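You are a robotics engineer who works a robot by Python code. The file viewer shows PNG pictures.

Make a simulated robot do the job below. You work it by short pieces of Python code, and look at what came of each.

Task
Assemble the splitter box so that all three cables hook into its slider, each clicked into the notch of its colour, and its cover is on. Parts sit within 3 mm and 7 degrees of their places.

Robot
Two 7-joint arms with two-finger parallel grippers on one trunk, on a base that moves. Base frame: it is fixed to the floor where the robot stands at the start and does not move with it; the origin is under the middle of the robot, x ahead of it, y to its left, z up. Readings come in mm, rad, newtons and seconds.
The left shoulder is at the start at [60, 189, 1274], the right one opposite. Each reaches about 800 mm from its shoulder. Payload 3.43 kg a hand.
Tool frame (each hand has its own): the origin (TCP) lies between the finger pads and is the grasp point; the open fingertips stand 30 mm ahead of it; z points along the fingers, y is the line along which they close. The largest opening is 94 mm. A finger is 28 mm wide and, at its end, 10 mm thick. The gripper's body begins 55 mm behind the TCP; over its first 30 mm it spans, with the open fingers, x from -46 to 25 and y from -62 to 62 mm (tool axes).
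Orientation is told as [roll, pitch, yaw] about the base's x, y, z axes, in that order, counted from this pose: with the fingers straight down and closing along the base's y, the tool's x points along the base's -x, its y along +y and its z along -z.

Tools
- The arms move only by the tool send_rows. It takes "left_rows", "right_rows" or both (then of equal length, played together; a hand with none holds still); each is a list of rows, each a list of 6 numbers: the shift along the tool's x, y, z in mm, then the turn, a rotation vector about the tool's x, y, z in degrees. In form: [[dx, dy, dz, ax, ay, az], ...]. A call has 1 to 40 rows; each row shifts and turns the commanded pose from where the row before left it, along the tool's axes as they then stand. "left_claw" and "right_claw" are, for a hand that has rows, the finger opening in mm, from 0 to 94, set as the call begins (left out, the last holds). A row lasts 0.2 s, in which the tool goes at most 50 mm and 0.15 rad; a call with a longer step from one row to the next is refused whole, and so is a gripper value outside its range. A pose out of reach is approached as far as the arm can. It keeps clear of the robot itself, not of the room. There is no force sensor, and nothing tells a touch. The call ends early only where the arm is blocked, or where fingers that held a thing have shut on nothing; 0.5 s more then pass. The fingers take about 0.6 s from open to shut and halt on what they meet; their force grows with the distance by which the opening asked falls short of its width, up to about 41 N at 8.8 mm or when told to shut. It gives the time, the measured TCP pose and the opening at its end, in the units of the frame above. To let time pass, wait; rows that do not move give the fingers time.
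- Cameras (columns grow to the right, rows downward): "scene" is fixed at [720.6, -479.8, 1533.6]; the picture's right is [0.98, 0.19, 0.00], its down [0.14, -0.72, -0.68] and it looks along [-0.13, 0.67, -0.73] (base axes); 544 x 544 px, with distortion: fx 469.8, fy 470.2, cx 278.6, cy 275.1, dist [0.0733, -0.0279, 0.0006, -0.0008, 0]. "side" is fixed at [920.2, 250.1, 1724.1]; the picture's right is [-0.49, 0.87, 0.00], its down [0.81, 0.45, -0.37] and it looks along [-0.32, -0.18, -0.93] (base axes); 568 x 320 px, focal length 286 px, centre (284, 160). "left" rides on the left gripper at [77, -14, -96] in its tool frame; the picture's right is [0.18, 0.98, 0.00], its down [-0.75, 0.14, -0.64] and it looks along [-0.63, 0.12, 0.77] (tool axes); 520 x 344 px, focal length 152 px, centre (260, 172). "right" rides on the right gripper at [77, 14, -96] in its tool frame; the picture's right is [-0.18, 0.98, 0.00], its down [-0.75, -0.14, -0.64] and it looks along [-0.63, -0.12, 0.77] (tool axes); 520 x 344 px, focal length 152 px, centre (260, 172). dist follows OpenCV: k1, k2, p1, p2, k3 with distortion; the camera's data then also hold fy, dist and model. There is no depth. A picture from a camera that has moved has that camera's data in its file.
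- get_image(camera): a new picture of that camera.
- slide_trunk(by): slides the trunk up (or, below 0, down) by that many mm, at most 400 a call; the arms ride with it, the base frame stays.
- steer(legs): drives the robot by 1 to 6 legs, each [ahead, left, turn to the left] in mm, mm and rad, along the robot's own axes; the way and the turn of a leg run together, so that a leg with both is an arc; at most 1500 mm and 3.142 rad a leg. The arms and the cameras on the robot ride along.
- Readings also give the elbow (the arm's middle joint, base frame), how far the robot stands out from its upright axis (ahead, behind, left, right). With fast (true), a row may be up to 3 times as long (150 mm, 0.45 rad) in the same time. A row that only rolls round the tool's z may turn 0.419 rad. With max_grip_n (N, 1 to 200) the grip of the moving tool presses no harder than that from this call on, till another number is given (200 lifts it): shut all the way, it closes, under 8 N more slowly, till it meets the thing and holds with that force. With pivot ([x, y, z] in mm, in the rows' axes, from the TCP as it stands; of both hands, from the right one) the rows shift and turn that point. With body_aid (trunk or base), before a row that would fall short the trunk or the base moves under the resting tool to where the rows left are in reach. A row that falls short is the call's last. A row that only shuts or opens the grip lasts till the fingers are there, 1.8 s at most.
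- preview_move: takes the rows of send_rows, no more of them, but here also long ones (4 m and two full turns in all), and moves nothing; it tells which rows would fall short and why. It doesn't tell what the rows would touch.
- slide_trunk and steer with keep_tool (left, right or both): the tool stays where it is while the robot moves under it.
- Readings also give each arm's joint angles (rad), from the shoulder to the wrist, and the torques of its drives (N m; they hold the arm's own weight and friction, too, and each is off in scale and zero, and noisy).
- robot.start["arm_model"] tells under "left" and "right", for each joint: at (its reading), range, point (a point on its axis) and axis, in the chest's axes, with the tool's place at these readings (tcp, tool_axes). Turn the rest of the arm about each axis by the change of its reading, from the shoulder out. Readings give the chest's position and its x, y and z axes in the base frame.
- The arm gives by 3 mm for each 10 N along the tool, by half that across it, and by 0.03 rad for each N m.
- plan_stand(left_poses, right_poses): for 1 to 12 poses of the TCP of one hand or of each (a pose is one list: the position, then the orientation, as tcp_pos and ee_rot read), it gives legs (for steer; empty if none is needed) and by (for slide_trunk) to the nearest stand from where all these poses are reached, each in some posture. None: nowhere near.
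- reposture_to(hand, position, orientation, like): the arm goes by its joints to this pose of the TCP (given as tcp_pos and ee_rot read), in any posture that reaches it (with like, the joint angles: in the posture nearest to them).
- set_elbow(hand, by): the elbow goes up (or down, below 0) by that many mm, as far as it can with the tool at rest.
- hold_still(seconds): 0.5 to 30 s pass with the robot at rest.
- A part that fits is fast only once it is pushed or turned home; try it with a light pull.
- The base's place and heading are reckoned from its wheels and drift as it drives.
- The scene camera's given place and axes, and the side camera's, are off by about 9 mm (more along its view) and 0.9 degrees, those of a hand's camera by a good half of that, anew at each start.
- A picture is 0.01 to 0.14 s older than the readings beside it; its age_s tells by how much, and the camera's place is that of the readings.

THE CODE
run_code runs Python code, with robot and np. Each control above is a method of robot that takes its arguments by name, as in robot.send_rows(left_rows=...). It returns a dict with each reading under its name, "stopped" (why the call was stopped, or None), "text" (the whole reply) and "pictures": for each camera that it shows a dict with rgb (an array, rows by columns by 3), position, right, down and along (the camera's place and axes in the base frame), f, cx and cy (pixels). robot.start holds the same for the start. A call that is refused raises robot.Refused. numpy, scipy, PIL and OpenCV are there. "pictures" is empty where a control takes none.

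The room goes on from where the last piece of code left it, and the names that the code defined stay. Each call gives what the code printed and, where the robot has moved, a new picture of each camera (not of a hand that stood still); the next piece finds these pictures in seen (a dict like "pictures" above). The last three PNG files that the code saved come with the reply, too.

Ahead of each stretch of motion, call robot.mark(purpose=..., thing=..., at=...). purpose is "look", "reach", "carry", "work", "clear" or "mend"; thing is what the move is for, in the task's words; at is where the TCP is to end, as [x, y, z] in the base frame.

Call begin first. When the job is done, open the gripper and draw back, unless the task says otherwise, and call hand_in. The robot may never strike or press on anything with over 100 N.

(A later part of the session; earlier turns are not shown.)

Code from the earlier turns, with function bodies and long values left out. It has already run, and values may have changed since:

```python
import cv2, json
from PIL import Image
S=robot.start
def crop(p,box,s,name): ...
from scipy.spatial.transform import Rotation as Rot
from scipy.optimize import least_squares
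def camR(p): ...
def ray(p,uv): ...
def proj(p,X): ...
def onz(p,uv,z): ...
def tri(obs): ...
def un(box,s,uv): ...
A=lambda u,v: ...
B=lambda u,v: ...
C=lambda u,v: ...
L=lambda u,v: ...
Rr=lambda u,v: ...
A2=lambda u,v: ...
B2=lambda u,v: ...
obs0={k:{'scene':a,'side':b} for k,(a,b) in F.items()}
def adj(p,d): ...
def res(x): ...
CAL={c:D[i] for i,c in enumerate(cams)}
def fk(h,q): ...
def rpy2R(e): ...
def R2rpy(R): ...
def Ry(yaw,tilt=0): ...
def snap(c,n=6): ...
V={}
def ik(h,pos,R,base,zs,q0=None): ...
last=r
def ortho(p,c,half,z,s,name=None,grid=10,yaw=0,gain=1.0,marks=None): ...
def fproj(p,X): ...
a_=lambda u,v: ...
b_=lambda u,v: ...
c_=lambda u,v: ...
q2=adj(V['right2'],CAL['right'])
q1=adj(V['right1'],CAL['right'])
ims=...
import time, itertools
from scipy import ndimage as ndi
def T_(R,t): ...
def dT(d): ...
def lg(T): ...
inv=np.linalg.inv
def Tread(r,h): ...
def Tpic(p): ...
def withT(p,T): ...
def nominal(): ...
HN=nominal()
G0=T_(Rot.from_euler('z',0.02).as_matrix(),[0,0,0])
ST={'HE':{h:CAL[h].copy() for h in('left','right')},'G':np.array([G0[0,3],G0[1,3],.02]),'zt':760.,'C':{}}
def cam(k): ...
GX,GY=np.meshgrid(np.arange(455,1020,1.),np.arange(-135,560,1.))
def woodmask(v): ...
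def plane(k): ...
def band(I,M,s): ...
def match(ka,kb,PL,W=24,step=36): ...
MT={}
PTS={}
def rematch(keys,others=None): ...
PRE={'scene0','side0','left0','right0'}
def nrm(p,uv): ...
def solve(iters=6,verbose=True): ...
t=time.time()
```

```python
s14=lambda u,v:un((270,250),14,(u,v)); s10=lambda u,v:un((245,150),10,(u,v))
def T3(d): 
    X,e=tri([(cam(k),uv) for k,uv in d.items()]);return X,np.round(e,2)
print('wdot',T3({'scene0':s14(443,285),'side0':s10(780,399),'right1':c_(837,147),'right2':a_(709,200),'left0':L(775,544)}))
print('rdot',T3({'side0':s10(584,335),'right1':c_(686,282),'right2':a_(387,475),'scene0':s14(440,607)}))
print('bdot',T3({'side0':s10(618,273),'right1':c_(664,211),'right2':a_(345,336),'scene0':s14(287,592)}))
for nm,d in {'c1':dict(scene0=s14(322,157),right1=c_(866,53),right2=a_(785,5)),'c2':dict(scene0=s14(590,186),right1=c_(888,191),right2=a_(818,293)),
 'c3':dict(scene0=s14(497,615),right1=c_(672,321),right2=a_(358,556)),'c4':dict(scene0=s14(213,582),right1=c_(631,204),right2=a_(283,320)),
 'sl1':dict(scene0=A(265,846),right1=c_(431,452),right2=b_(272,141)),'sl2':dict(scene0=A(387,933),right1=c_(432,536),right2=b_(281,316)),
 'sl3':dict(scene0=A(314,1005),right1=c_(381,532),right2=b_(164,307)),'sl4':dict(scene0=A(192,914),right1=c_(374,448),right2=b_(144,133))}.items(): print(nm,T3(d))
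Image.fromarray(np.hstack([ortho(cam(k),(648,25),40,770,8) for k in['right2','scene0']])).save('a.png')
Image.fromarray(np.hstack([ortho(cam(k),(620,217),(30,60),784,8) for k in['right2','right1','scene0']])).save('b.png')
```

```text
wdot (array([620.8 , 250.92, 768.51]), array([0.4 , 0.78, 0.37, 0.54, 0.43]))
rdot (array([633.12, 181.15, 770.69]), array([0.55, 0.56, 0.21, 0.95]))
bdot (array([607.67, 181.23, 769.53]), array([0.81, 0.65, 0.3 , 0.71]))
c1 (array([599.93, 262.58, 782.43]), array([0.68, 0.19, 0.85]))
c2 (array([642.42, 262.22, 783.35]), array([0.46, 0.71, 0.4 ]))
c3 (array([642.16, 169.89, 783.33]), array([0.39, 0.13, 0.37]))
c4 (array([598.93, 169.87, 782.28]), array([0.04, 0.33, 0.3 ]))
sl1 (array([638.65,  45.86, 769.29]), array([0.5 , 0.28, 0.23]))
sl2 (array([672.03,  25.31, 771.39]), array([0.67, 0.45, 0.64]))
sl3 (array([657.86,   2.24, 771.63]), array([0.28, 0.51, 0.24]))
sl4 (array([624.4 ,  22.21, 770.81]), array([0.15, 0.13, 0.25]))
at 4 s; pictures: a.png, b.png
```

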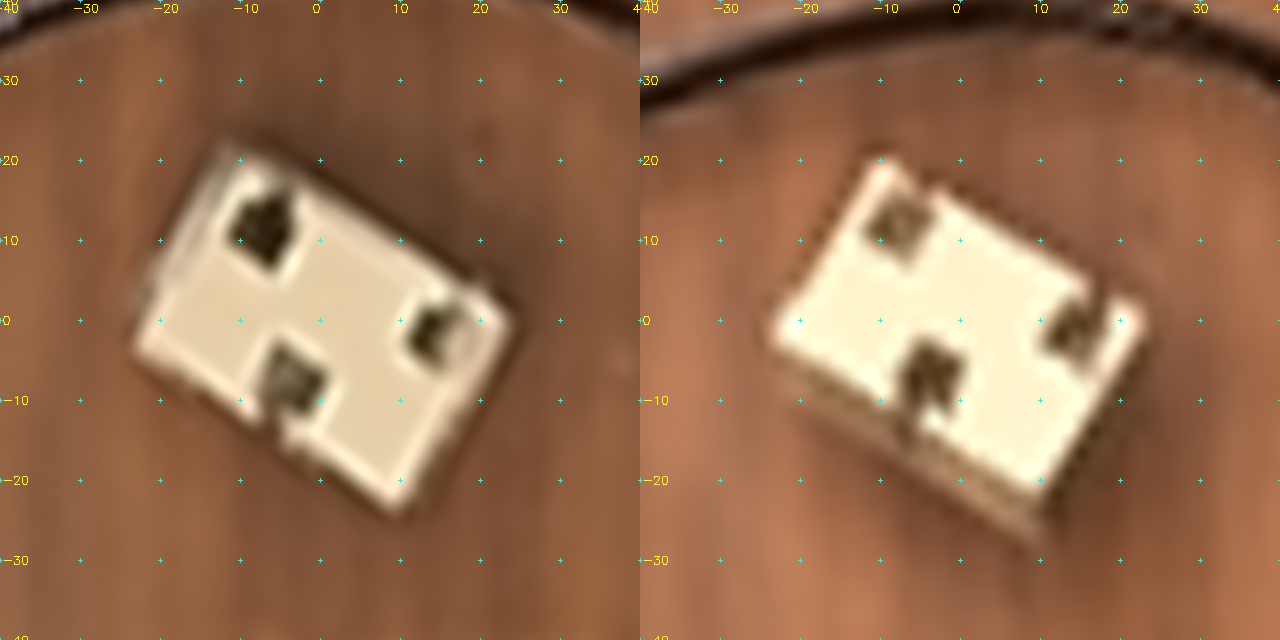

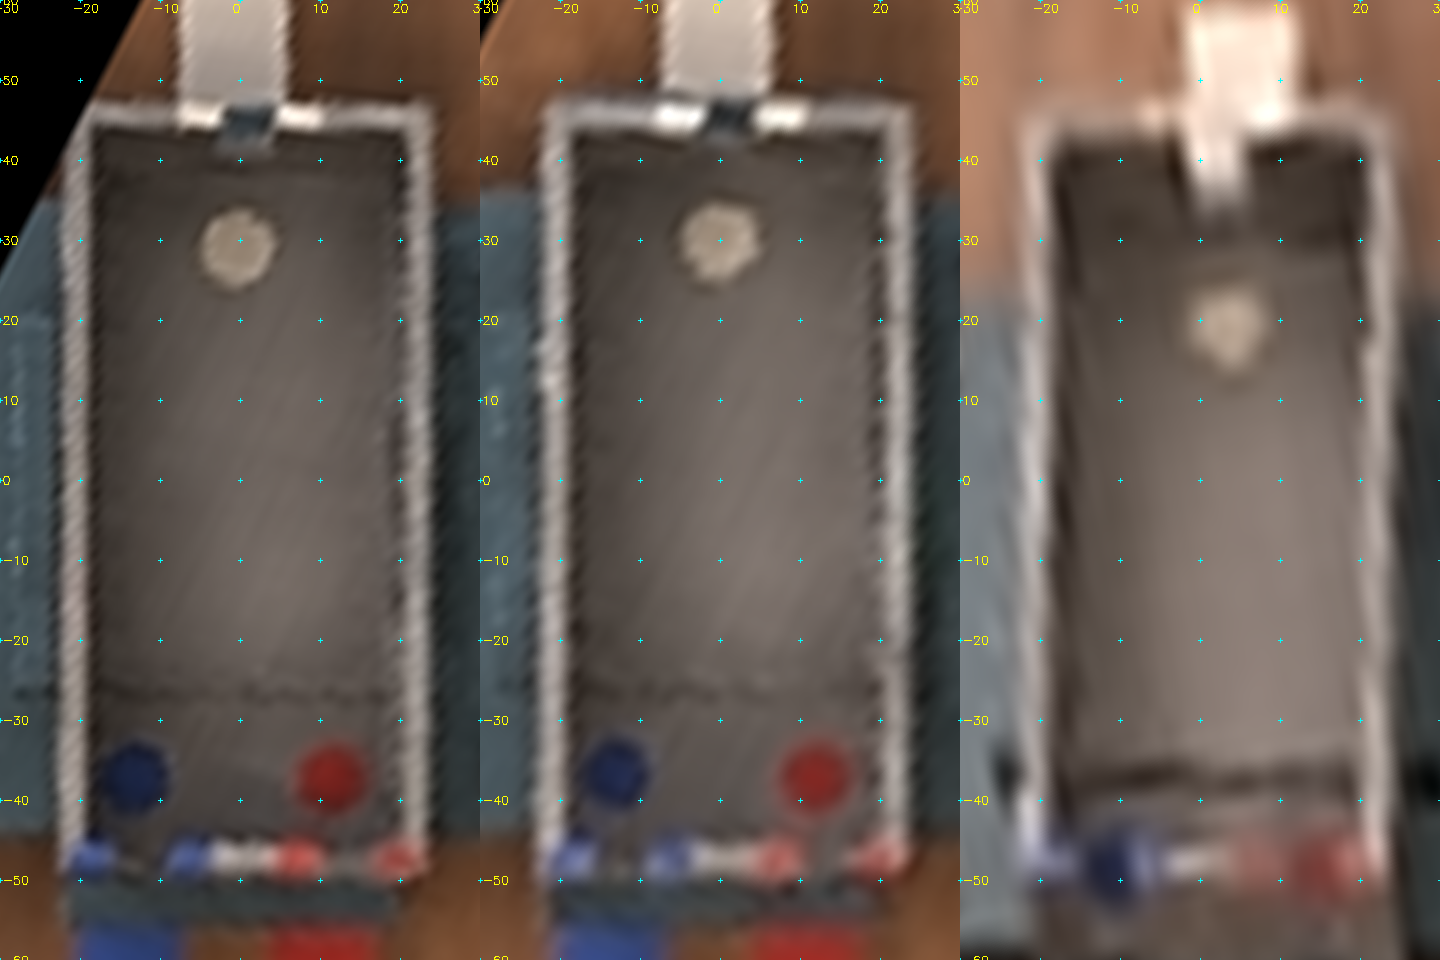

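```python
from scipy.interpolate import PchipInterpolator
CMD={h:Tread(last,h) for h in('left','right')}
YAW={h:float(np.degrees(last[h+'_ee_rot'][2])) for h in('left','right')}
def state(h):
    T=CMD[h];d=Rot.from_matrix(Ry(YAW[h]).T@T[:3,:3]).as_rotvec(degrees=True)
    return np.r_[T[:3,3],YAW[h]-d[2],d[0],d[1]]
def Tof(s): return T_(Ry(s[3])@Rot.from_rotvec([s[4],s[5],0],degrees=True).as_matrix(),s[:3])
def plan(h,wps,v=35,w=8.2,n=None):
    W=np.array([state(h)]+[np.r_[p,np.zeros(6-len(p))] for p in wps]);d=np.diff(W,axis=0)
    c=np.maximum(np.linalg.norm(d[:,:3],axis=1)/v,np.linalg.norm(d[:,3:],axis=1)/w)+1e-6
    u=np.r_[0,np.cumsum(c)];uu=np.linspace(0,u[-1],800);Pp=PchipInterpolator(u,W)(uu);d=np.diff(Pp,axis=0)
    s=np.r_[0,np.cumsum(np.maximum(np.linalg.norm(d[:,:3],axis=1)/v,np.linalg.norm(d[:,3:],axis=1)/w)+1e-12)]
    if n is None: n=max(1,int(np.ceil(s[-1]+(1 if s[-1]>1 else 0))))
    st=np.ones(n)
    if n>2: st[0]=st[-1]=.5
    ss=np.cumsum(st)/st.sum()*s[-1]
    return np.array([np.interp(ss,s,Pp[:,i]) for i in range(6)]).T
def rows(h,Ss):
    T=CMD[h];out=[]
    for s in Ss:
        T2=Tof(s);d=lg(inv(T)@T2);out.append([float(x) for x in np.r_[d[:3],np.degrees(d[3:])]]);T=T2
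    return out
LOG=[]
def show(r,h):
    print(h,'tcp',np.array(r[h+'_tcp_pos']),'rpy',np.degrees(r[h+'_ee_rot']),'gap',r[h+'_finger_gap'],'| cmd',state(h),'| q',np.array(r[h+'_joint angles']),'tq',np.array(r[h+'_joint torques']),'chest z',r['chest position'][2],'stopped:',r['stopped'])
def go(h,wps,claw=None,v=35,w=8.2,n=None,dry=False,other=None,**kw):
    global last
    Ss={h:plan(h,wps,v,w,n)}
    if other:
        h2='left' if h=='right' else 'right';n=max(len(Ss[h]),len(plan(h2,other[0],v,w)));Ss={h:plan(h,wps,v,w,n),h2:plan(h2,other[0],v,w,n)}
        if other[1] is not None and not dry: kw[h2+'_claw']=other[1]
    a={k+'_rows':rows(k,s) for k,s in Ss.items()}
    if dry:
        r=robot.preview_move(**a);print(len(Ss[h]),r['text']);return r
    if claw is not None: kw[h+'_claw']=claw
    r=robot.send_rows(**a,**kw);last=r
    for k,s in Ss.items(): CMD[k]=Tof(s[-1]);YAW[k]=s[-1][3];show(r,k);LOG.append((k,s[-1],r))
    if r['stopped']: print(r['text'])
    return r
def look(h,name,n=12,fit=True,verbose=True):
    v=snap(h,n);v['r']={k:x for k,x in last.items() if k!='pictures'};V[name]=v;ST['C'][name]=Tpic(v)@dT(ST['HE'][h]);v['cmd']=CMD[h].copy()
    if fit:
        for i in range(2): rematch([name]);solve(3,verbose and i==1)
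        print(name,'matches',sum(a for k,(a,b) in ST['stat'].items() if name in k),'dev',ST['dev'][name])
def tcpv(k):
    h=V[k]['cam'];return ST['C'][k]@inv(dT(ST['HE'][h]))@inv(HN[h])
def pT(T): return np.r_[T[:3,3],np.degrees(R2rpy(T[:3,:3]))]
wp=[(650,40,900,-29),(648,23.7,835,-32)]
go('right',wp,dry=True)
robot.mark(purpose='reach',thing='slider',at=[648,24,792])
go('right',wp,claw=38)
look('right','right3');print(pT(tcpv('right3')))
crop(V['right3'],(180,80,340,230),7,'a.png')
```

```text
7 every row is in reach
right tcp [649.6  21.8 834.4] rpy [ -0.06   0.23 -31.91] gap 37.9 | cmd [648.   23.7 835.  -32.    0.    0. ] | q [-0.12  0.7   0.62  1.81  0.08  0.01  0.3 ] tq [  0.93 -10.28  -7.62  -0.18   0.06   0.     0.16] chest z 1184.9 stopped: None
HE L [-1.21  0.57 -0.84  0.36  0.41 -0.2 ] sd [1.64 1.88 2.36 0.06 0.11 0.13]
HE R [-2.14  0.81  3.9  -0.47 -0.01 -0.3 ] sd [1.43 1.75 2.21 0.05 0.11 0.13]
G [ 7.88 -3.52  0.95] zt 759.75 +- 2.52
right3 matches 219 dev [-0.96 -0.67  1.43  0.01 -0.42  0.72  1.19  1.07 -1.14  0.61  0.18 -0.53]
[649.33  22.72 835.08  -0.13   0.25 -31.85]
at 7 s; pictures: scene, right, side, a.png
```

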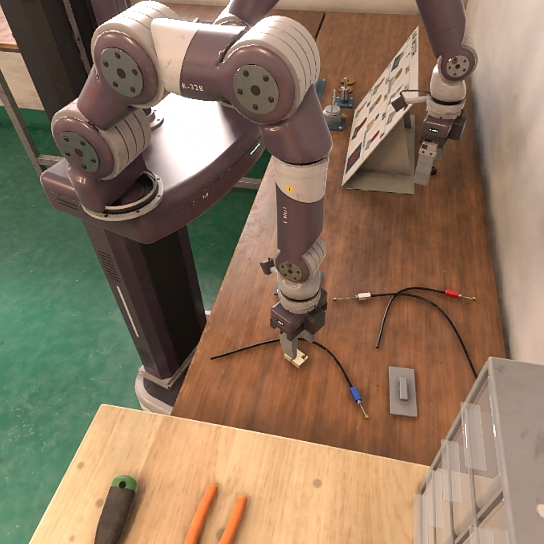

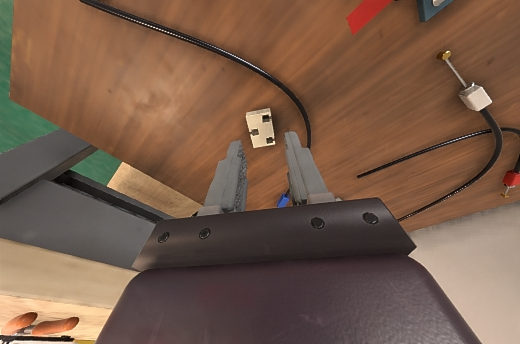

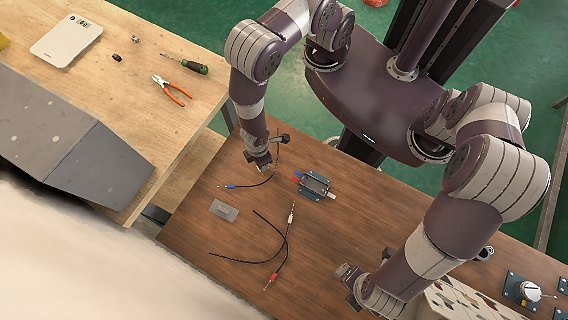

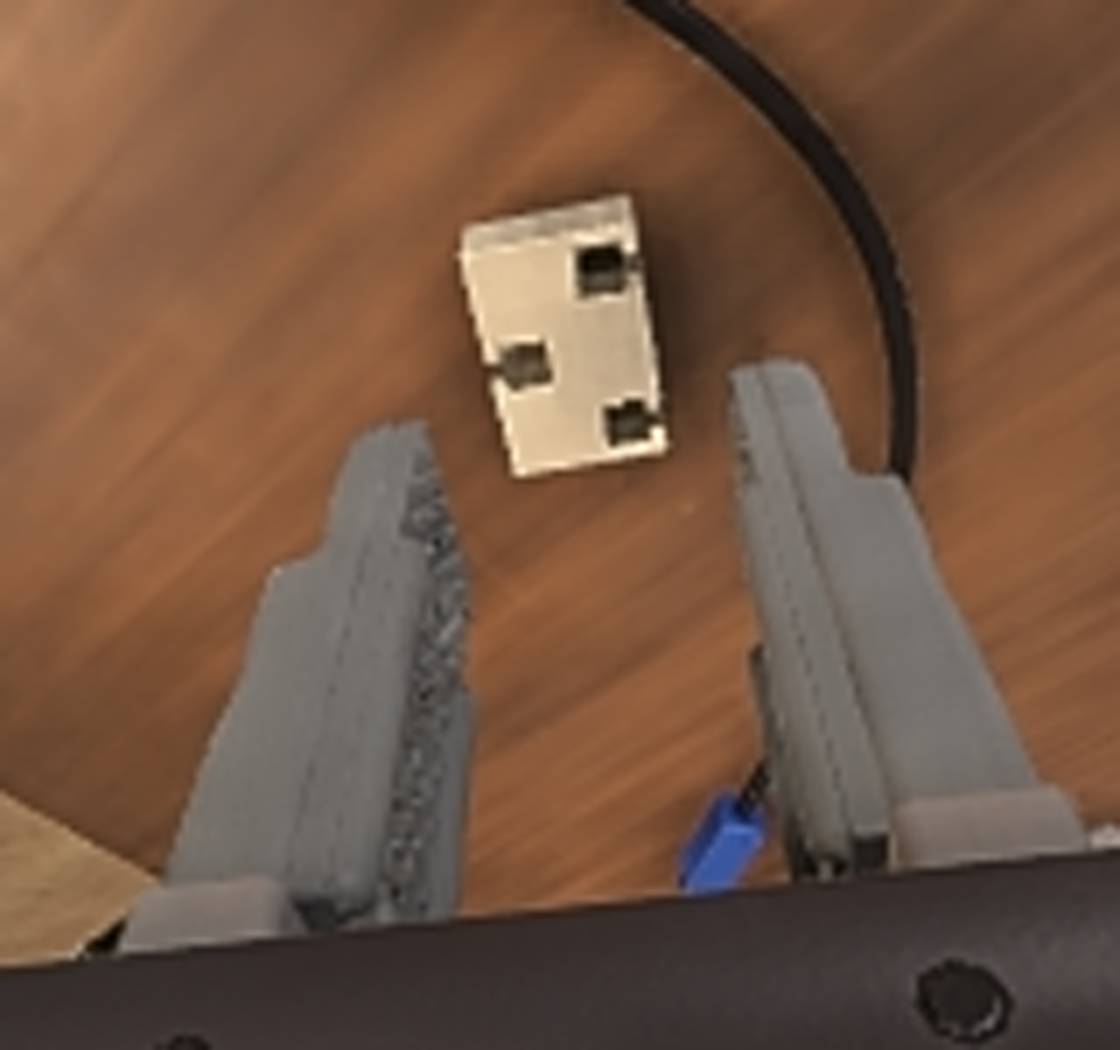

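```python
def toolcam(k):
    h=V[k]['cam'];return withT(V[k],HN[h]@dT(ST['HE'][h]))
def zoom(p,box,s,lines=(),pts=(),gain=1.,ticks=True):
    x0,y0,x1,y1=box;src=p.get('rgbf',p['rgb']).astype(np.float32)
    im=np.clip(cv2.resize(np.ascontiguousarray(src[y0:y1,x0:x1]),None,fx=s,fy=s,interpolation=cv2.INTER_CUBIC)*gain,0,255).astype(np.uint8)
    f=lambda X:np.round(((fproj(p,np.array(X,float))-[x0,y0]+.5)*s-.5)*16).astype(np.int32)
    for l in lines: cv2.polylines(im,[f(l)],False,(0,255,0),1,cv2.LINE_AA,4)
    for X in pts:
        u=f([X])[0]//16;cv2.drawMarker(im,(int(u[0]),int(u[1])),(255,0,255),cv2.MARKER_CROSS,9,1)
    return im
def save(name,*ims):
    H=max(i.shape[0] for i in ims);Image.fromarray(np.hstack([np.pad(i,((0,H-i.shape[0]),(0,4),(0,0))) for i in ims])).save(name)
def fing(g):
    o=[]
    for s in(-1,1):
        y=s*g/2;o+=[[(14,y,0),(14,y,30),(-14,y,30),(-14,y,0)],[(14,y,30),(14,y+s*10,30),(14,y+s*10,10)]]
    return o
save('a.png',zoom(toolcam('right2'),(180,115,350,205),8,fing(93.7)))
save('b.png',zoom(toolcam('right3'),(215,115,325,195),12,fing(37.9)))
z_=lambda u,v:un((180,80),7,(u,v))
for nm,d in {'sl1':dict(scene0=A(265,846),right3=z_(632,224),right2=b_(272,141)),'sl2':dict(scene0=A(387,933),right3=z_(667,451),right2=b_(281,316)),
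 'sl3':dict(scene0=A(314,1005),right3=z_(514,476),right2=b_(164,307)),'sl4':dict(scene0=A(192,914),right3=z_(459,255),right2=b_(144,133))}.items(): print(nm,T3(d),onz(cam('right3'),d['right3'],ST['zt']+10))
print(onz(cam('right3'),z_(628,195),ST['zt']),onz(cam('right3'),z_(465,228),ST['zt']))
ortho(cam('right3'),(648,24),30,ST['zt']+10,12,'c.png',yaw=-32)
```

```text
sl1 (array([638.16,  43.47, 770.39]), array([0.36, 1.13, 1.13])) [638.64  42.23 769.75]
sl2 (array([671.21,  23.6 , 771.38]), array([0.31, 0.82, 1.  ])) [671.52  22.45 769.75]
sl3 (array([657.12,   0.64, 771.65]), array([0.06, 0.2 , 0.17])) [657.68  -0.13 769.75]
sl4 (array([624.12,  20.56, 771.17]), array([0.05, 0.4 , 0.38])) [624.8   20.21 769.75]
[637.78  42.73 759.75] [624.52  20.71 759.75]
at 7 s; pictures: a.png, b.png, c.png
```

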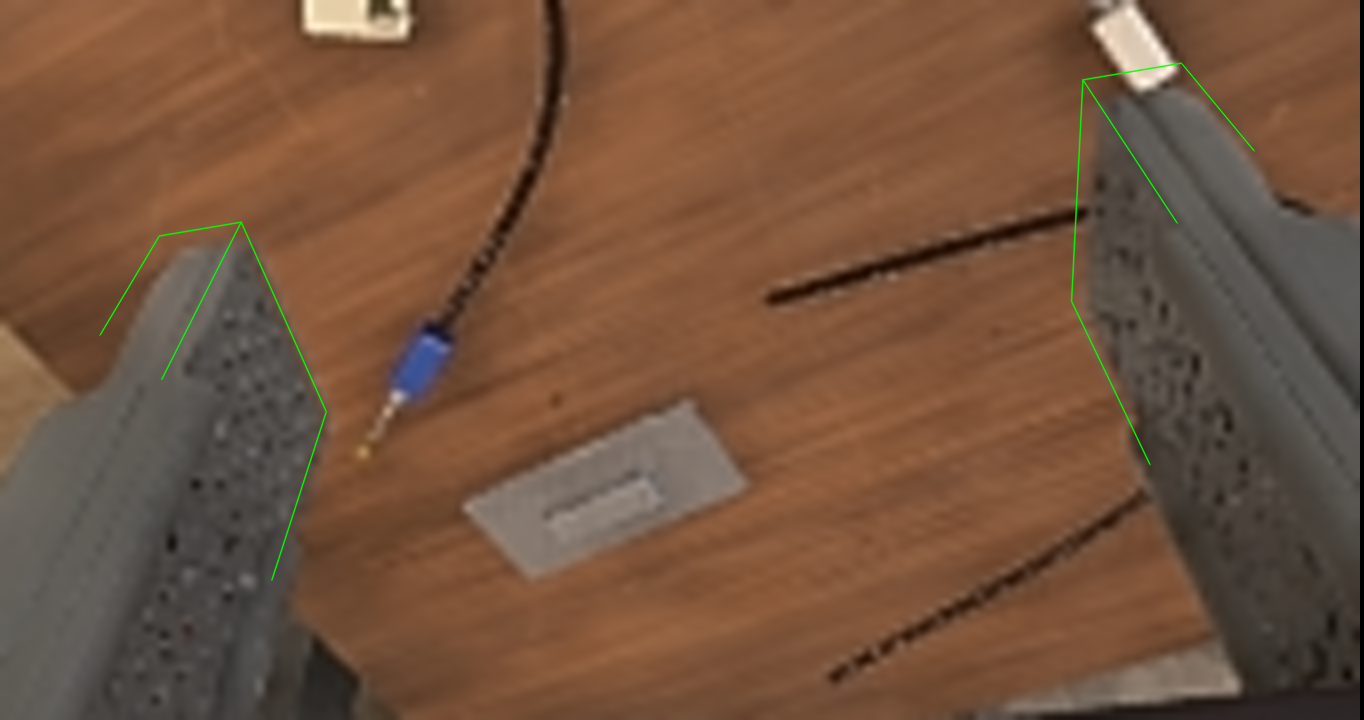

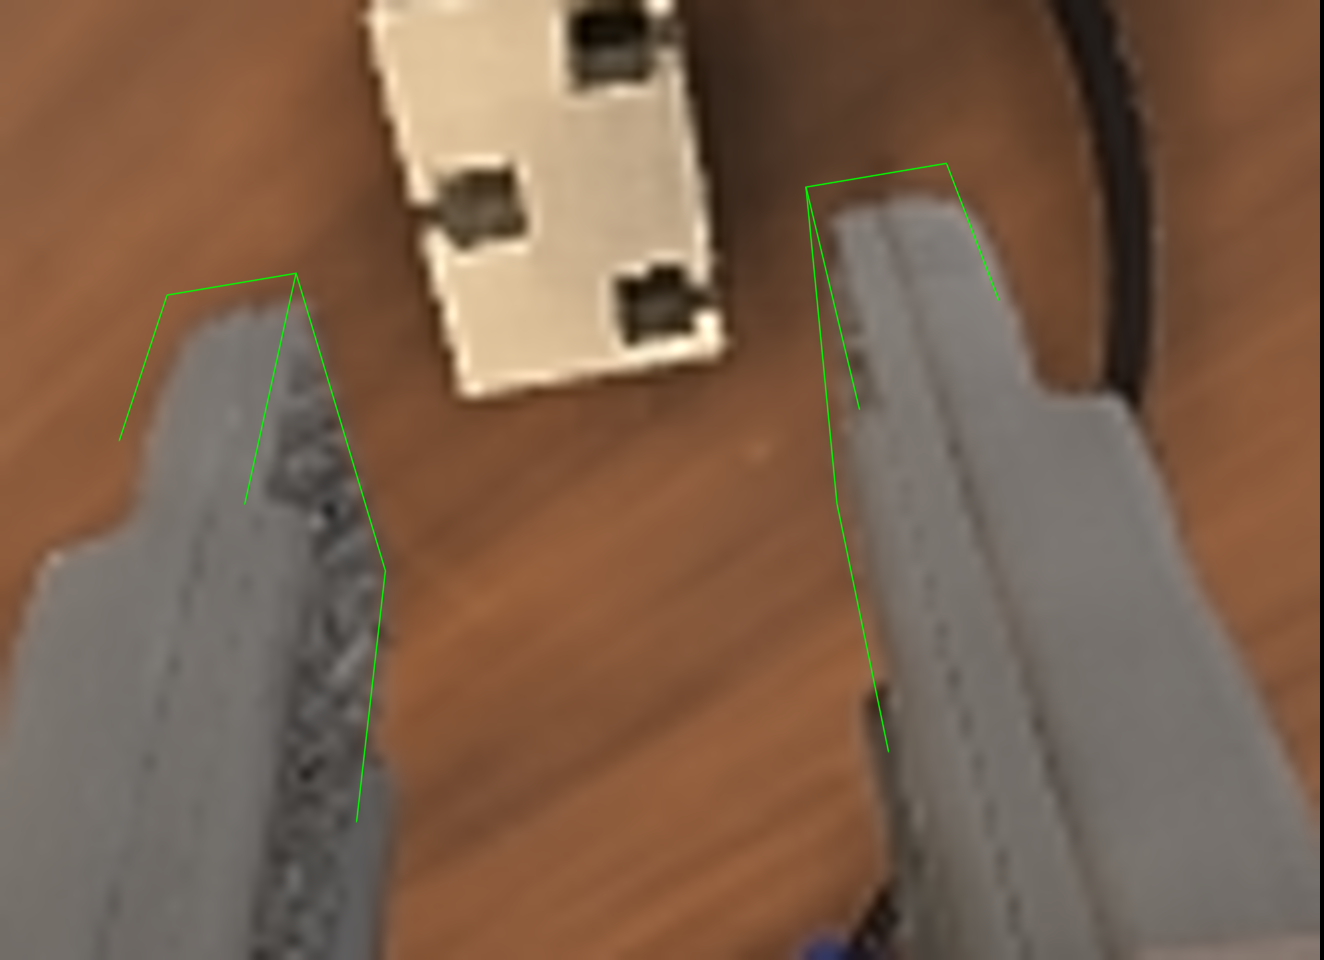

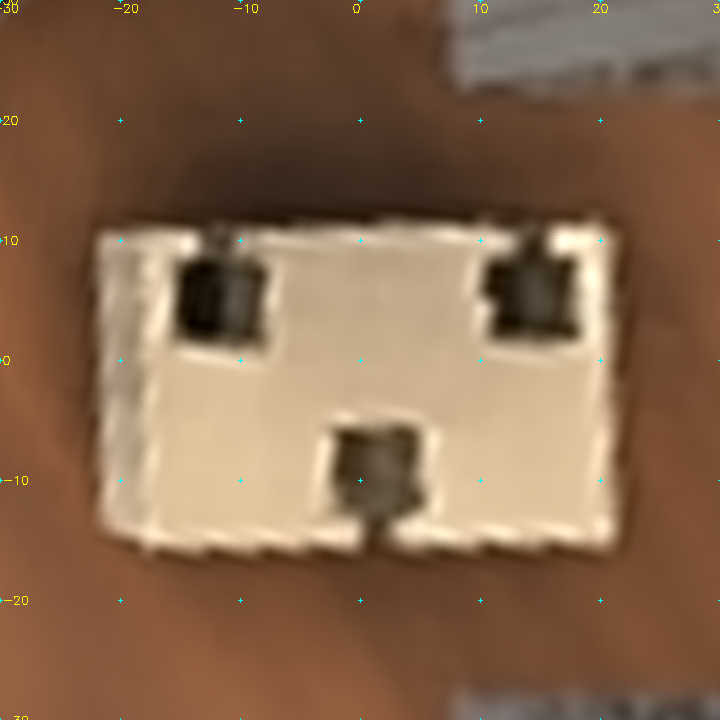

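```python
FO={'right':[((1,-93.7/2),un((180,115),8,(244,240))),((-1,-93.7/2),un((180,115),8,(327,422))),((1,93.7/2),un((180,115),8,(1102,103))),((-1,93.7/2),un((180,115),8,(1086,312))),
 ((1,-37.9/2),un((215,115),12,(307,297))),((-1,-37.9/2),un((215,115),12,(391,590))),((1,37.9/2),un((215,115),12,(831,212)))]}
def fres(h,he,w):
    p=withT(V[h+'1'],HN[h]@dT(he));return np.concatenate([fproj(p,[s*w,y,30])[0]-uv for (s,y),uv in FO[h]])
o=least_squares(lambda x:fres('right',np.r_[x[:3],ST['HE']['right'][3:]],x[3]),[0,0,0,14.]);print(o.x,o.fun,(HN['right']@dT(np.r_[o.x[:3],0,0,0]))[:3,3],(HN['right']@dT(ST['HE']['right']))[:3,3])
PW=o.x[3]
save('a.png',zoom(toolcam('left2'),(170,115,340,205),8,fing(93.5)))
```

```text
[-3.2  -1.29  6.5  13.38] [ 0.07  0.11  0.01  0.18 -0.09 -0.65  0.25 -0.04  0.03  0.37  0.17 -0.16 -0.39  0.23] [ 74.46  10.27 -90.19] [ 74.32  11.32 -93.53]
at 7 s; pictures: a.png
```

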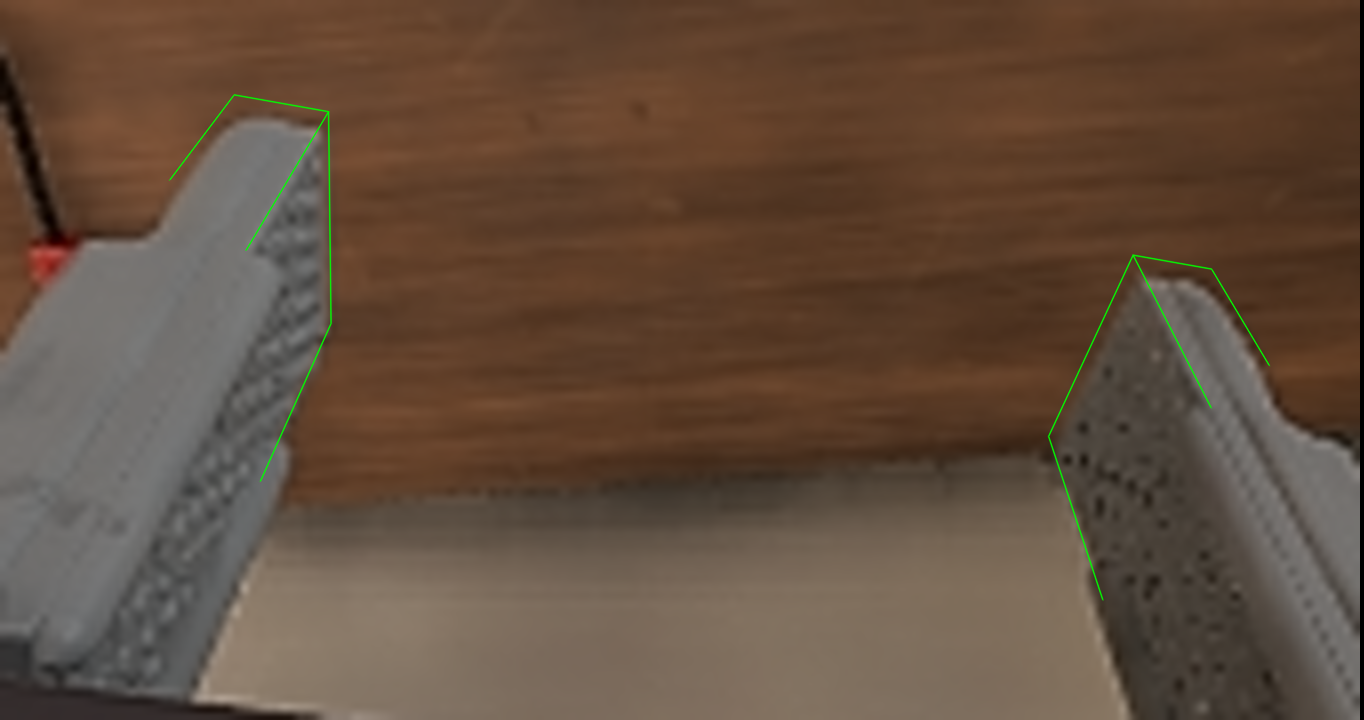

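```python
l_=lambda u,v:un((170,115),8,(u,v))
FO['left']=[((1,-46.75),l_(320,131)),((-1,-46.75),l_(326,337)),((1,46.75),l_(1136,277)),((-1,46.75),l_(1050,445))]
o=least_squares(lambda x:fres('left',np.r_[x[:3],ST['HE']['left'][3:]],x[3]),[0,0,0,14.]);print(o.x,o.fun,(HN['left']@dT(np.r_[o.x[:3],0,0,0]))[:3,3],(HN['left']@dT(ST['HE']['left']))[:3,3])
ST['extra']=lambda hl,hr:np.r_[fres('left',hl,13.4),fres('right',hr,13.4)]/.5
solve(5)
p=cam('right3');zt=ST['zt']
cs=np.array([onz(p,z_(*uv),zt+10.5) for uv in[(632,224),(667,451),(514,476),(459,255)]]);print(cs,cs.mean(0));print(pT(tcpv('right3')))
for k,v in ST['dev'].items(): print(k,v)
```

```text
[-1.04 -1.6   0.88 13.38] [ 0.18  0.11 -0.18 -0.26 -0.25 -0.25  0.26  0.43] [ 77.46 -15.15 -94.3 ] [ 76.88 -15.21 -97.01]
HE L [-1.2  -1.65  1.02  0.36  0.45 -0.23] sd [0.26 0.27 0.51 0.06 0.06 0.07]
HE R [-3.25 -1.22  6.17 -0.47  0.03 -0.35] sd [0.22 0.22 0.48 0.05 0.06 0.06]
G [ 7.2  -4.07  0.95] zt 756.18 +- 0.60
[[638.03  41.44 766.68]
 [670.89  21.71 766.68]
 [657.09  -0.86 766.68]
 [624.23  19.43 766.68]] [647.56  20.43 766.68]
[649.57  22.6  834.86  -0.13   0.25 -31.86]
scene0 [-1.1   0.94 -0.29  0.35 -0.48  1.99]
side0 [ 0.83 -0.08 -0.06 -0.23  0.3   0.69]
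left0 [-0.65  0.53  0.38 -0.03 -0.6   0.5   1.7  -0.23 -0.64 -0.68 -0.04 -0.09]
right0 [-0.16  0.64  1.35 -0.1  -0.12  0.36  0.22  1.17  1.22  0.65  0.61 -0.33]
right1 [ 0.79  0.24 -0.34 -0.83  0.37 -0.27  0.68  0.03 -2.08 -0.2  -0.31 -0.23]
left1 [ 0.61 -1.69  1.07  0.25  1.06 -0.61  0.44  0.48 -1.94  0.36  0.23 -0.5 ]
right2 [ 0.19  0.38  0.3   0.55  0.09 -0.    0.72 -0.98 -0.89 -0.69 -0.74  0.4 ]
left2 [ 1.05  0.21  1.3   0.17 -0.06 -0.1  -1.17 -2.26  0.23  0.22  0.22  0.18]
right3 [-0.84 -0.59  1.99 -0.01 -0.46  0.75  0.75  1.1  -0.76  0.63  0.16 -0.48]
at 7 s; pictures: none, as the robot has not moved
```

```python
robot.mark(purpose='reach',thing='slider',at=[647.6,20.4,790])
go('right',[(646.0,21.5,790,-31.7)],v=22)
look('right','right4',verbose=False);print(pT(tcpv('right4')),ST['zt'])
save('a.png',zoom(toolcam('right4'),(215,110,325,195),11,fing(37.9)))
```

```text
right tcp [646.8  19.9 789.6] rpy [ -0.06   0.23 -31.91] gap 37.9 | cmd [646.   21.5 790.  -31.7   0.    0. ] | q [-0.11  0.71  0.88  1.54  0.11  0.02  0.26] tq [  0.39 -10.79  -7.3    0.82   0.05  -0.03   0.12] chest z 1184.7 stopped: None
right4 matches 221 dev [ 0.39  0.32  1.49 -0.13 -0.5  -1.24  1.02  0.63 -1.7  -0.13  0.75 -0.22]
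[646.49  20.54 790.62  -0.04   0.32 -31.89] 756.0291469975689
at 8 s; pictures: scene, right, side, a.png
```

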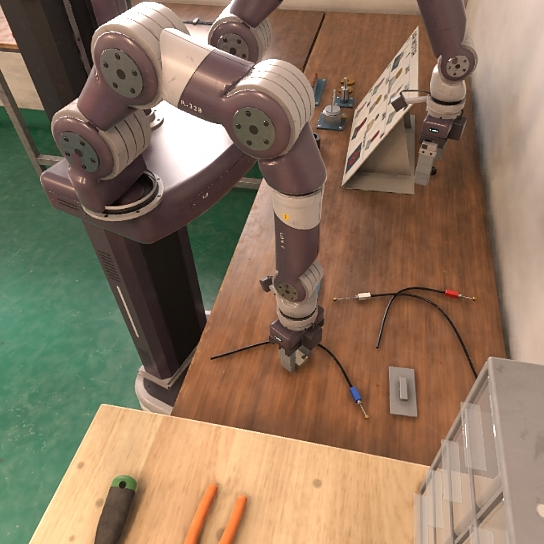

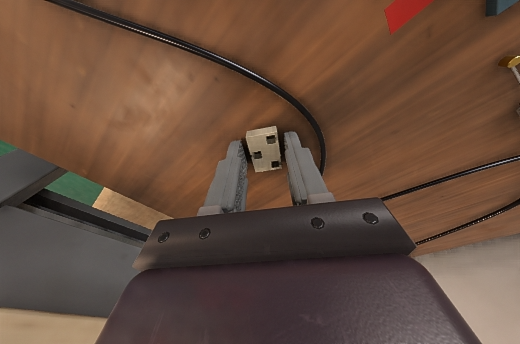

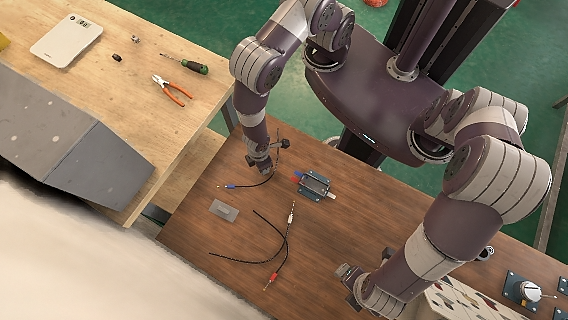

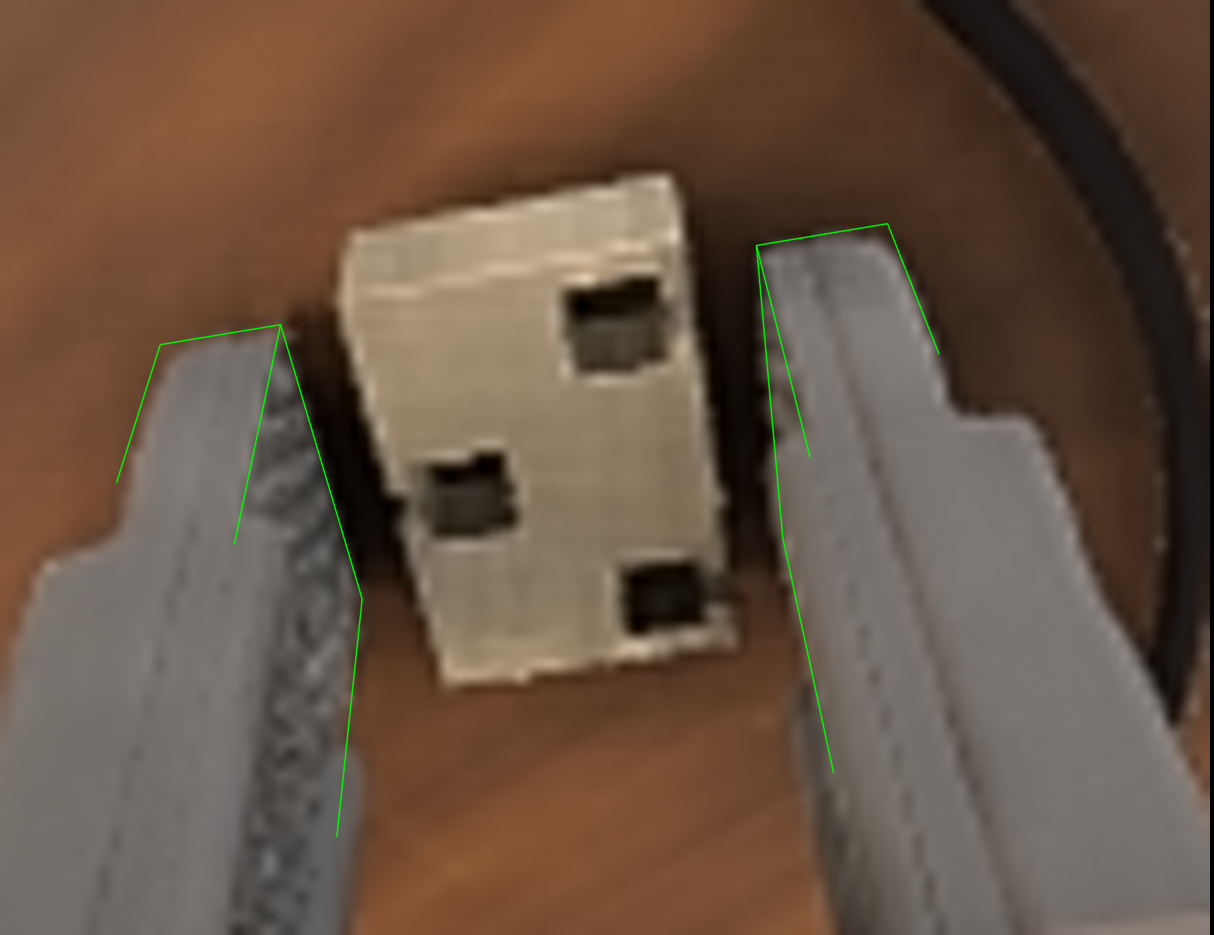

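```python
def grip(h,g,**kw):
    global last
    r=robot.send_rows(**{h+'_rows':[[0]*6],h+'_claw':g},**kw);last=r;show(r,h);return r
grip('right',0,max_grip_n=25)
look('right','right5',verbose=False);print(pT(tcpv('right5')),ST['zt'])
save('a.png',zoom(toolcam('right5'),(215,110,325,195),11,fing(last['right_finger_gap'])))
RIM={'c1':dict(scene0=s14(322,157),right1=c_(866,53),right2=a_(785,5)),'c2':dict(scene0=s14(590,186),right1=c_(888,191),right2=a_(818,293)),
 'c3':dict(scene0=s14(497,615),right1=c_(672,321),right2=a_(358,556)),'c4':dict(scene0=s14(213,582),right1=c_(631,204),right2=a_(283,320))}
for nm,d in RIM.items(): print(nm,T3(d))
print('line',[onz(cam('right2'),a_(*uv),ST['zt']+9.5) for uv in[(397,300),(440,470)]])
go('right',[(646,21.5,830,-31.7),(635,110,870,75),(620,204,835,180)],dry=True)
```

```text
right tcp [646.9  19.8 789.4] rpy [  0.06   0.11 -31.91] gap 25.6 | cmd [646.   21.5 790.  -31.7   0.    0. ] | q [-0.11  0.7   0.9   1.52  0.12  0.02  0.26] tq [  0.18 -10.3   -7.22   0.1    0.01  -0.11   0.21] chest z 1184.6 stopped: None
code10:42: RuntimeWarning: overflow encountered in multiply
  smin=np.sqrt(np.maximum(a/2-np.sqrt(np.maximum(a*a/4-d*d,0)),1e-6))
right5 matches 269 dev [-0.31 -1.26  1.38  0.08 -0.02  0.7   0.94  0.63 -1.92  0.28  0.42 -0.26]
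[646.62  20.41 790.56   0.03   0.16 -31.88] 756.0136335029413
c1 (array([598.31, 260.29, 778.93]), array([0.69, 0.19, 0.86]))
c2 (array([640.89, 260.03, 779.87]), array([0.45, 0.71, 0.4 ]))
c3 (array([640.86, 167.51, 779.85]), array([0.37, 0.12, 0.36]))
c4 (array([597.54, 167.37, 778.79]), array([0.02, 0.32, 0.31]))
line [array([605.84, 190.41, 765.51]), array([636.42, 189.67, 765.51])]
29 every row is in reach
at 9 s; pictures: scene, right, side, a.png
```

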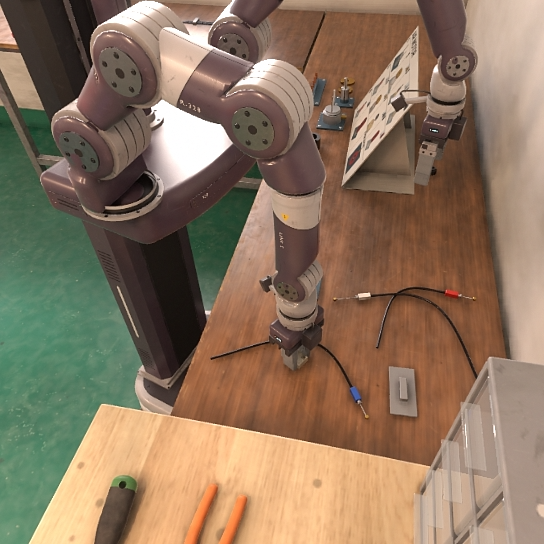

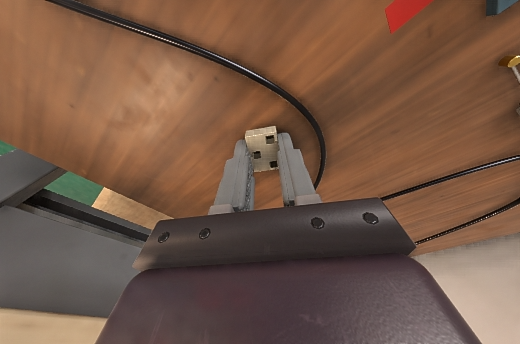

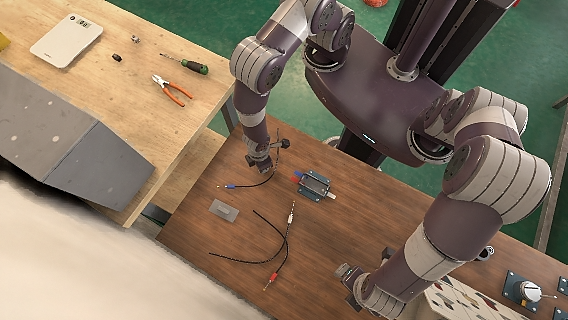

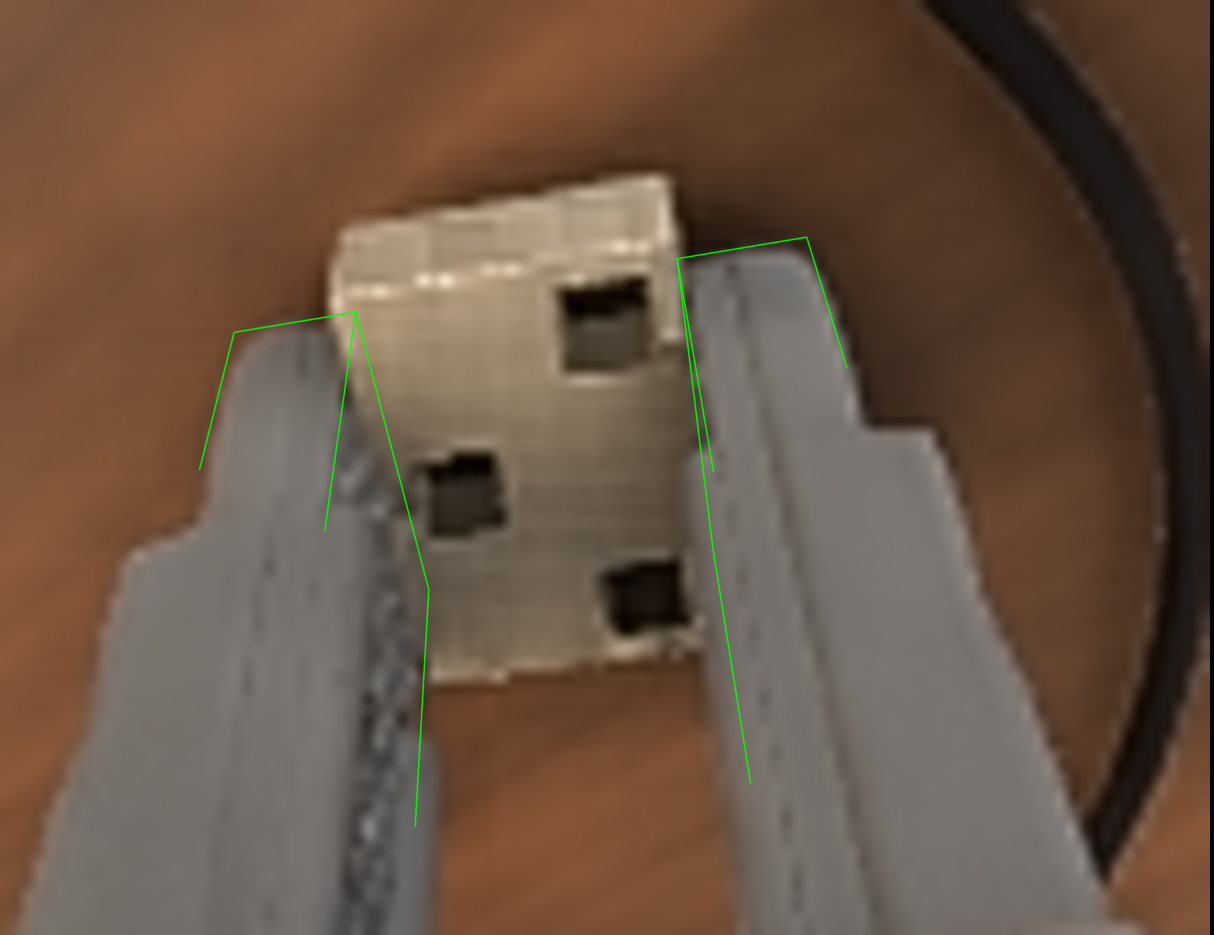

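```python
import warnings;warnings.filterwarnings('ignore')
robot.mark(purpose='carry',thing='slider',at=[620,203,800])
go('right',[(646,22,825,-30),(635,110,860,75),(620.3,203,832,180)])
look('right','right6');print(pT(tcpv('right6')),ST['zt'])
save('a.png',zoom(toolcam('right6'),(195,75,345,195),8))
```

```text
right tcp [621.1 202.6 832.6] rpy [ -0.23   0.17 179.85] gap 25.5 | cmd [620.3 203.  832.  180.    0.    0. ] | q [-0.74  0.66  0.72  1.76 -1.41 -0.   -1.29] tq [-0.14 -9.86 -7.3   0.86  0.13  0.03  0.21] chest z 1186.4 stopped: None
HE L [-0.97 -1.45 -0.43  0.38  0.41 -0.2 ] sd [0.25 0.28 0.43 0.06 0.06 0.06]
HE R [-3.2  -1.15  4.04 -0.45 -0.02 -0.34] sd [0.17 0.21 0.36 0.04 0.05 0.05]
G [ 7.12 -2.96  0.94] zt 757.68 +- 0.45
right6 matches 226 dev [ 1.58 -2.4  -2.97  0.46 -0.55  0.06  1.37 -0.01 -1.1   0.06  2.01 -0.97]
[621.92 202.6  833.27  -0.24   0.4  179.96] 757.6808904245748
at 15 s; pictures: scene, right, side, a.png
```

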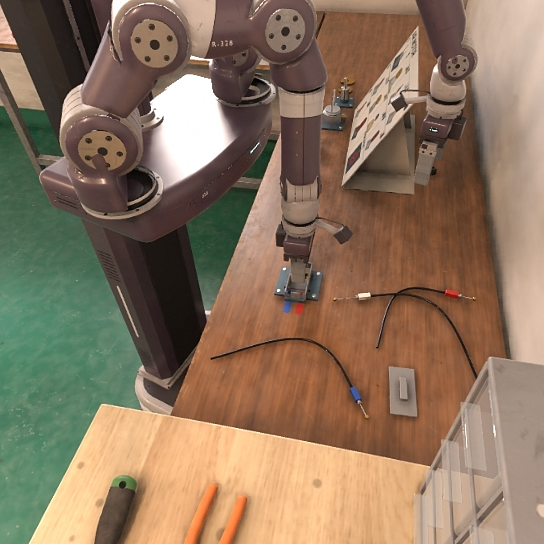

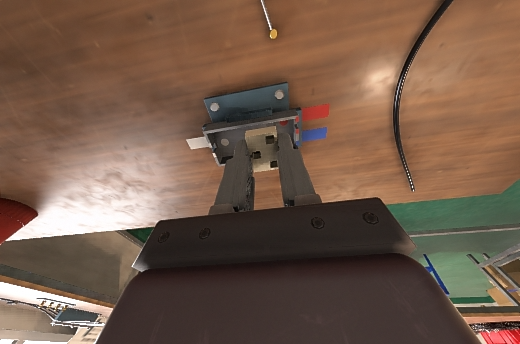

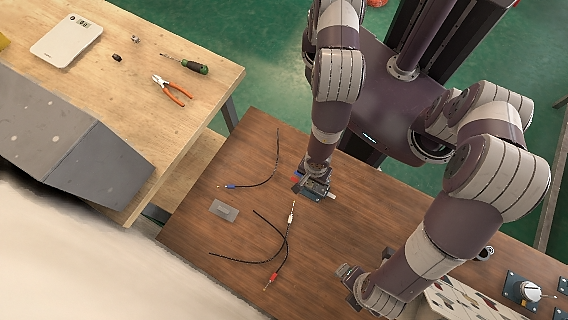

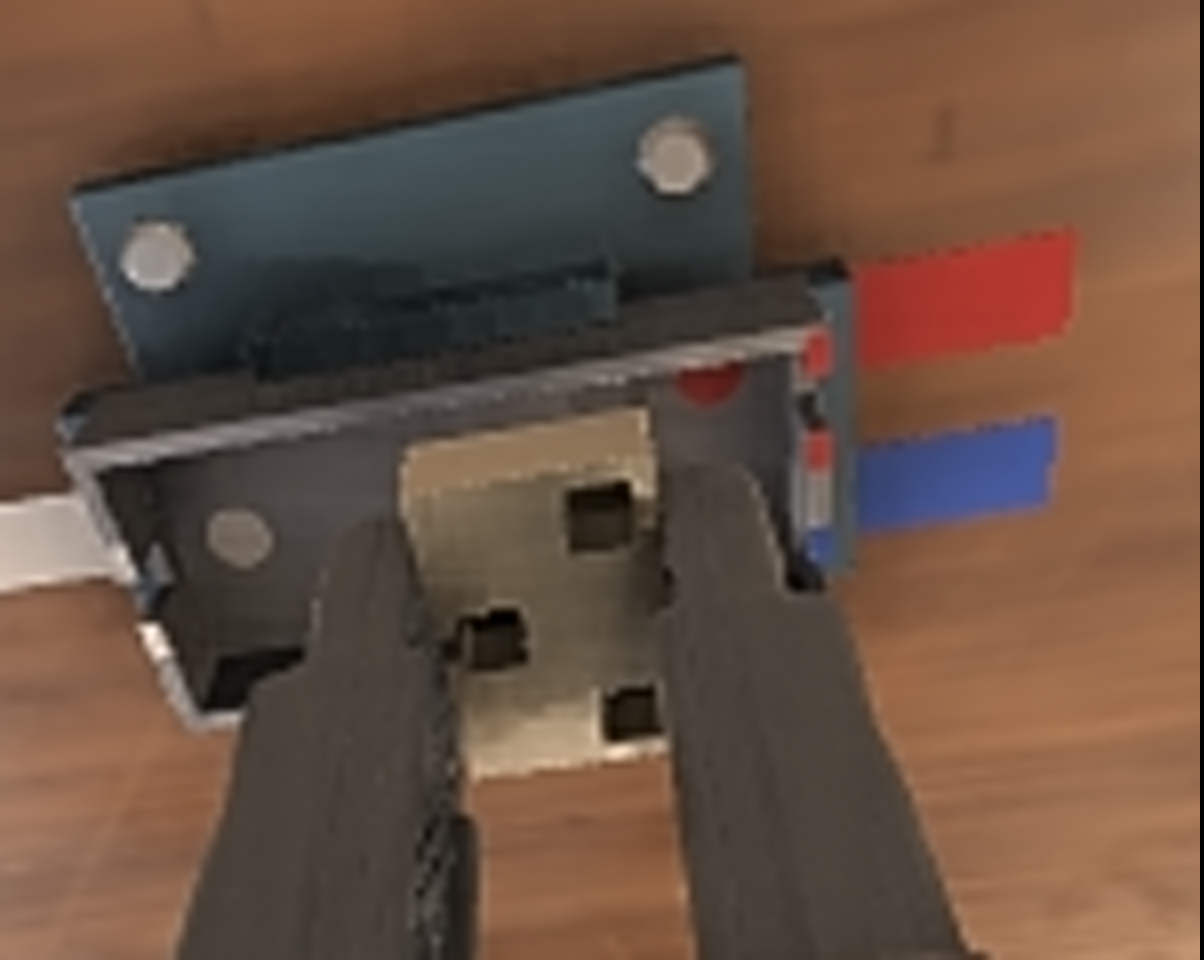

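```python
def intr_fit(hand):
    ks=[k for k in V if V[k]['cam']==hand or V[k]['cam'] in('scene','side')];ix={k:i for i,k in enumerate(ks)}
    prs=[(a,b) for (a,b) in MT if a in ix and b in ix]
    def cor(n,k,x):
        if V[k]['cam']!=hand: return n
        m=(n[:,:2]-x[1:3]/152.5)/(1+x[0]/152.5);r2=(m**2).sum(1,keepdims=True);return np.c_[m*(1-x[3]*1e-3*r2),np.ones(len(n))]
    def f(x):
        Ts={k:ST['C'][k]@dT(x[4+6*i:10+6*i]*[1,1,1,.01,.01,.01]) for k,i in ix.items()};z=ST['zt'];r=[]
        for a,b in prs:
            na,nb,Wm=MT[(a,b)];Ta,Tb=Ts[a],Ts[b];va=cor(na,a,x)@Ta[:3,:3].T;vb=cor(nb,b,x)@Tb[:3,:3].T
            d=(Ta[:2,3]+va[:,:2]*((z-Ta[2,3])/va[:,2:]))-(Tb[:2,3]+vb[:,:2]*((z-Tb[2,3])/vb[:,2:]))
            sc=(ST['C'][a][2,3]+ST['C'][b][2,3]-2*z)/(Ta[2,3]+Tb[2,3]-2*z)
            r.append(np.einsum('nij,nj->ni',Wm,d*sc).ravel())
        return np.r_[np.concatenate(r),x[4:]/2]
    x0=np.zeros(4+6*len(ks));o=least_squares(f,x0,loss='cauchy',f_scale=1.5,max_nfev=25)
    print('df,dcx,dcy,k1e3',o.x[:4],'sd',np.sqrt(np.diag(inv(o.jac.T@o.jac)))[:4],np.median(abs(f(x0))),np.median(abs(o.fun)))
    return o.x[:4]
t=time.time();xi=intr_fit('right');print(time.time()-t)
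print({k:(a,round(float(b),2)) for k,(a,b) in ST['stat'].items() if 'right6' in k or 'right5' in k})
```

```text
df,dcx,dcy,k1e3 [ 0.96 -0.5   0.32  0.01] sd [0.47 0.07 0.41 0.12] 0.4229157573250226 0.3870164875788415
0.6632287502288818
{('right5', 'scene0'): (34, 0.59), ('right5', 'side0'): (32, 0.5), ('left0', 'right5'): (13, 0.63), ('right0', 'right5'): (10, 0.76), ('right1', 'right5'): (32, 0.57), ('left1', 'right5'): (13, 0.85), ('right2', 'right5'): (34, 0.55), ('left2', 'right5'): (13, 0.73), ('right3', 'right5'): (44, 0.53), ('right4', 'right5'): (44, 0.2), ('right6', 'scene0'): (40, 0.53), ('right6', 'side0'): (40, 0.41), ('left0', 'right6'): (28, 0.62), ('right0', 'right6'): (15, 0.52), ('right1', 'right6'): (34, 0.56), ('right2', 'right6'): (31, 0.64), ('right3', 'right6'): (13, 0.78), ('right4', 'right6'): (13, 0.59), ('right5', 'right6'): (12, 0.38)}
at 15 s; pictures: none, as the robot has not moved
```

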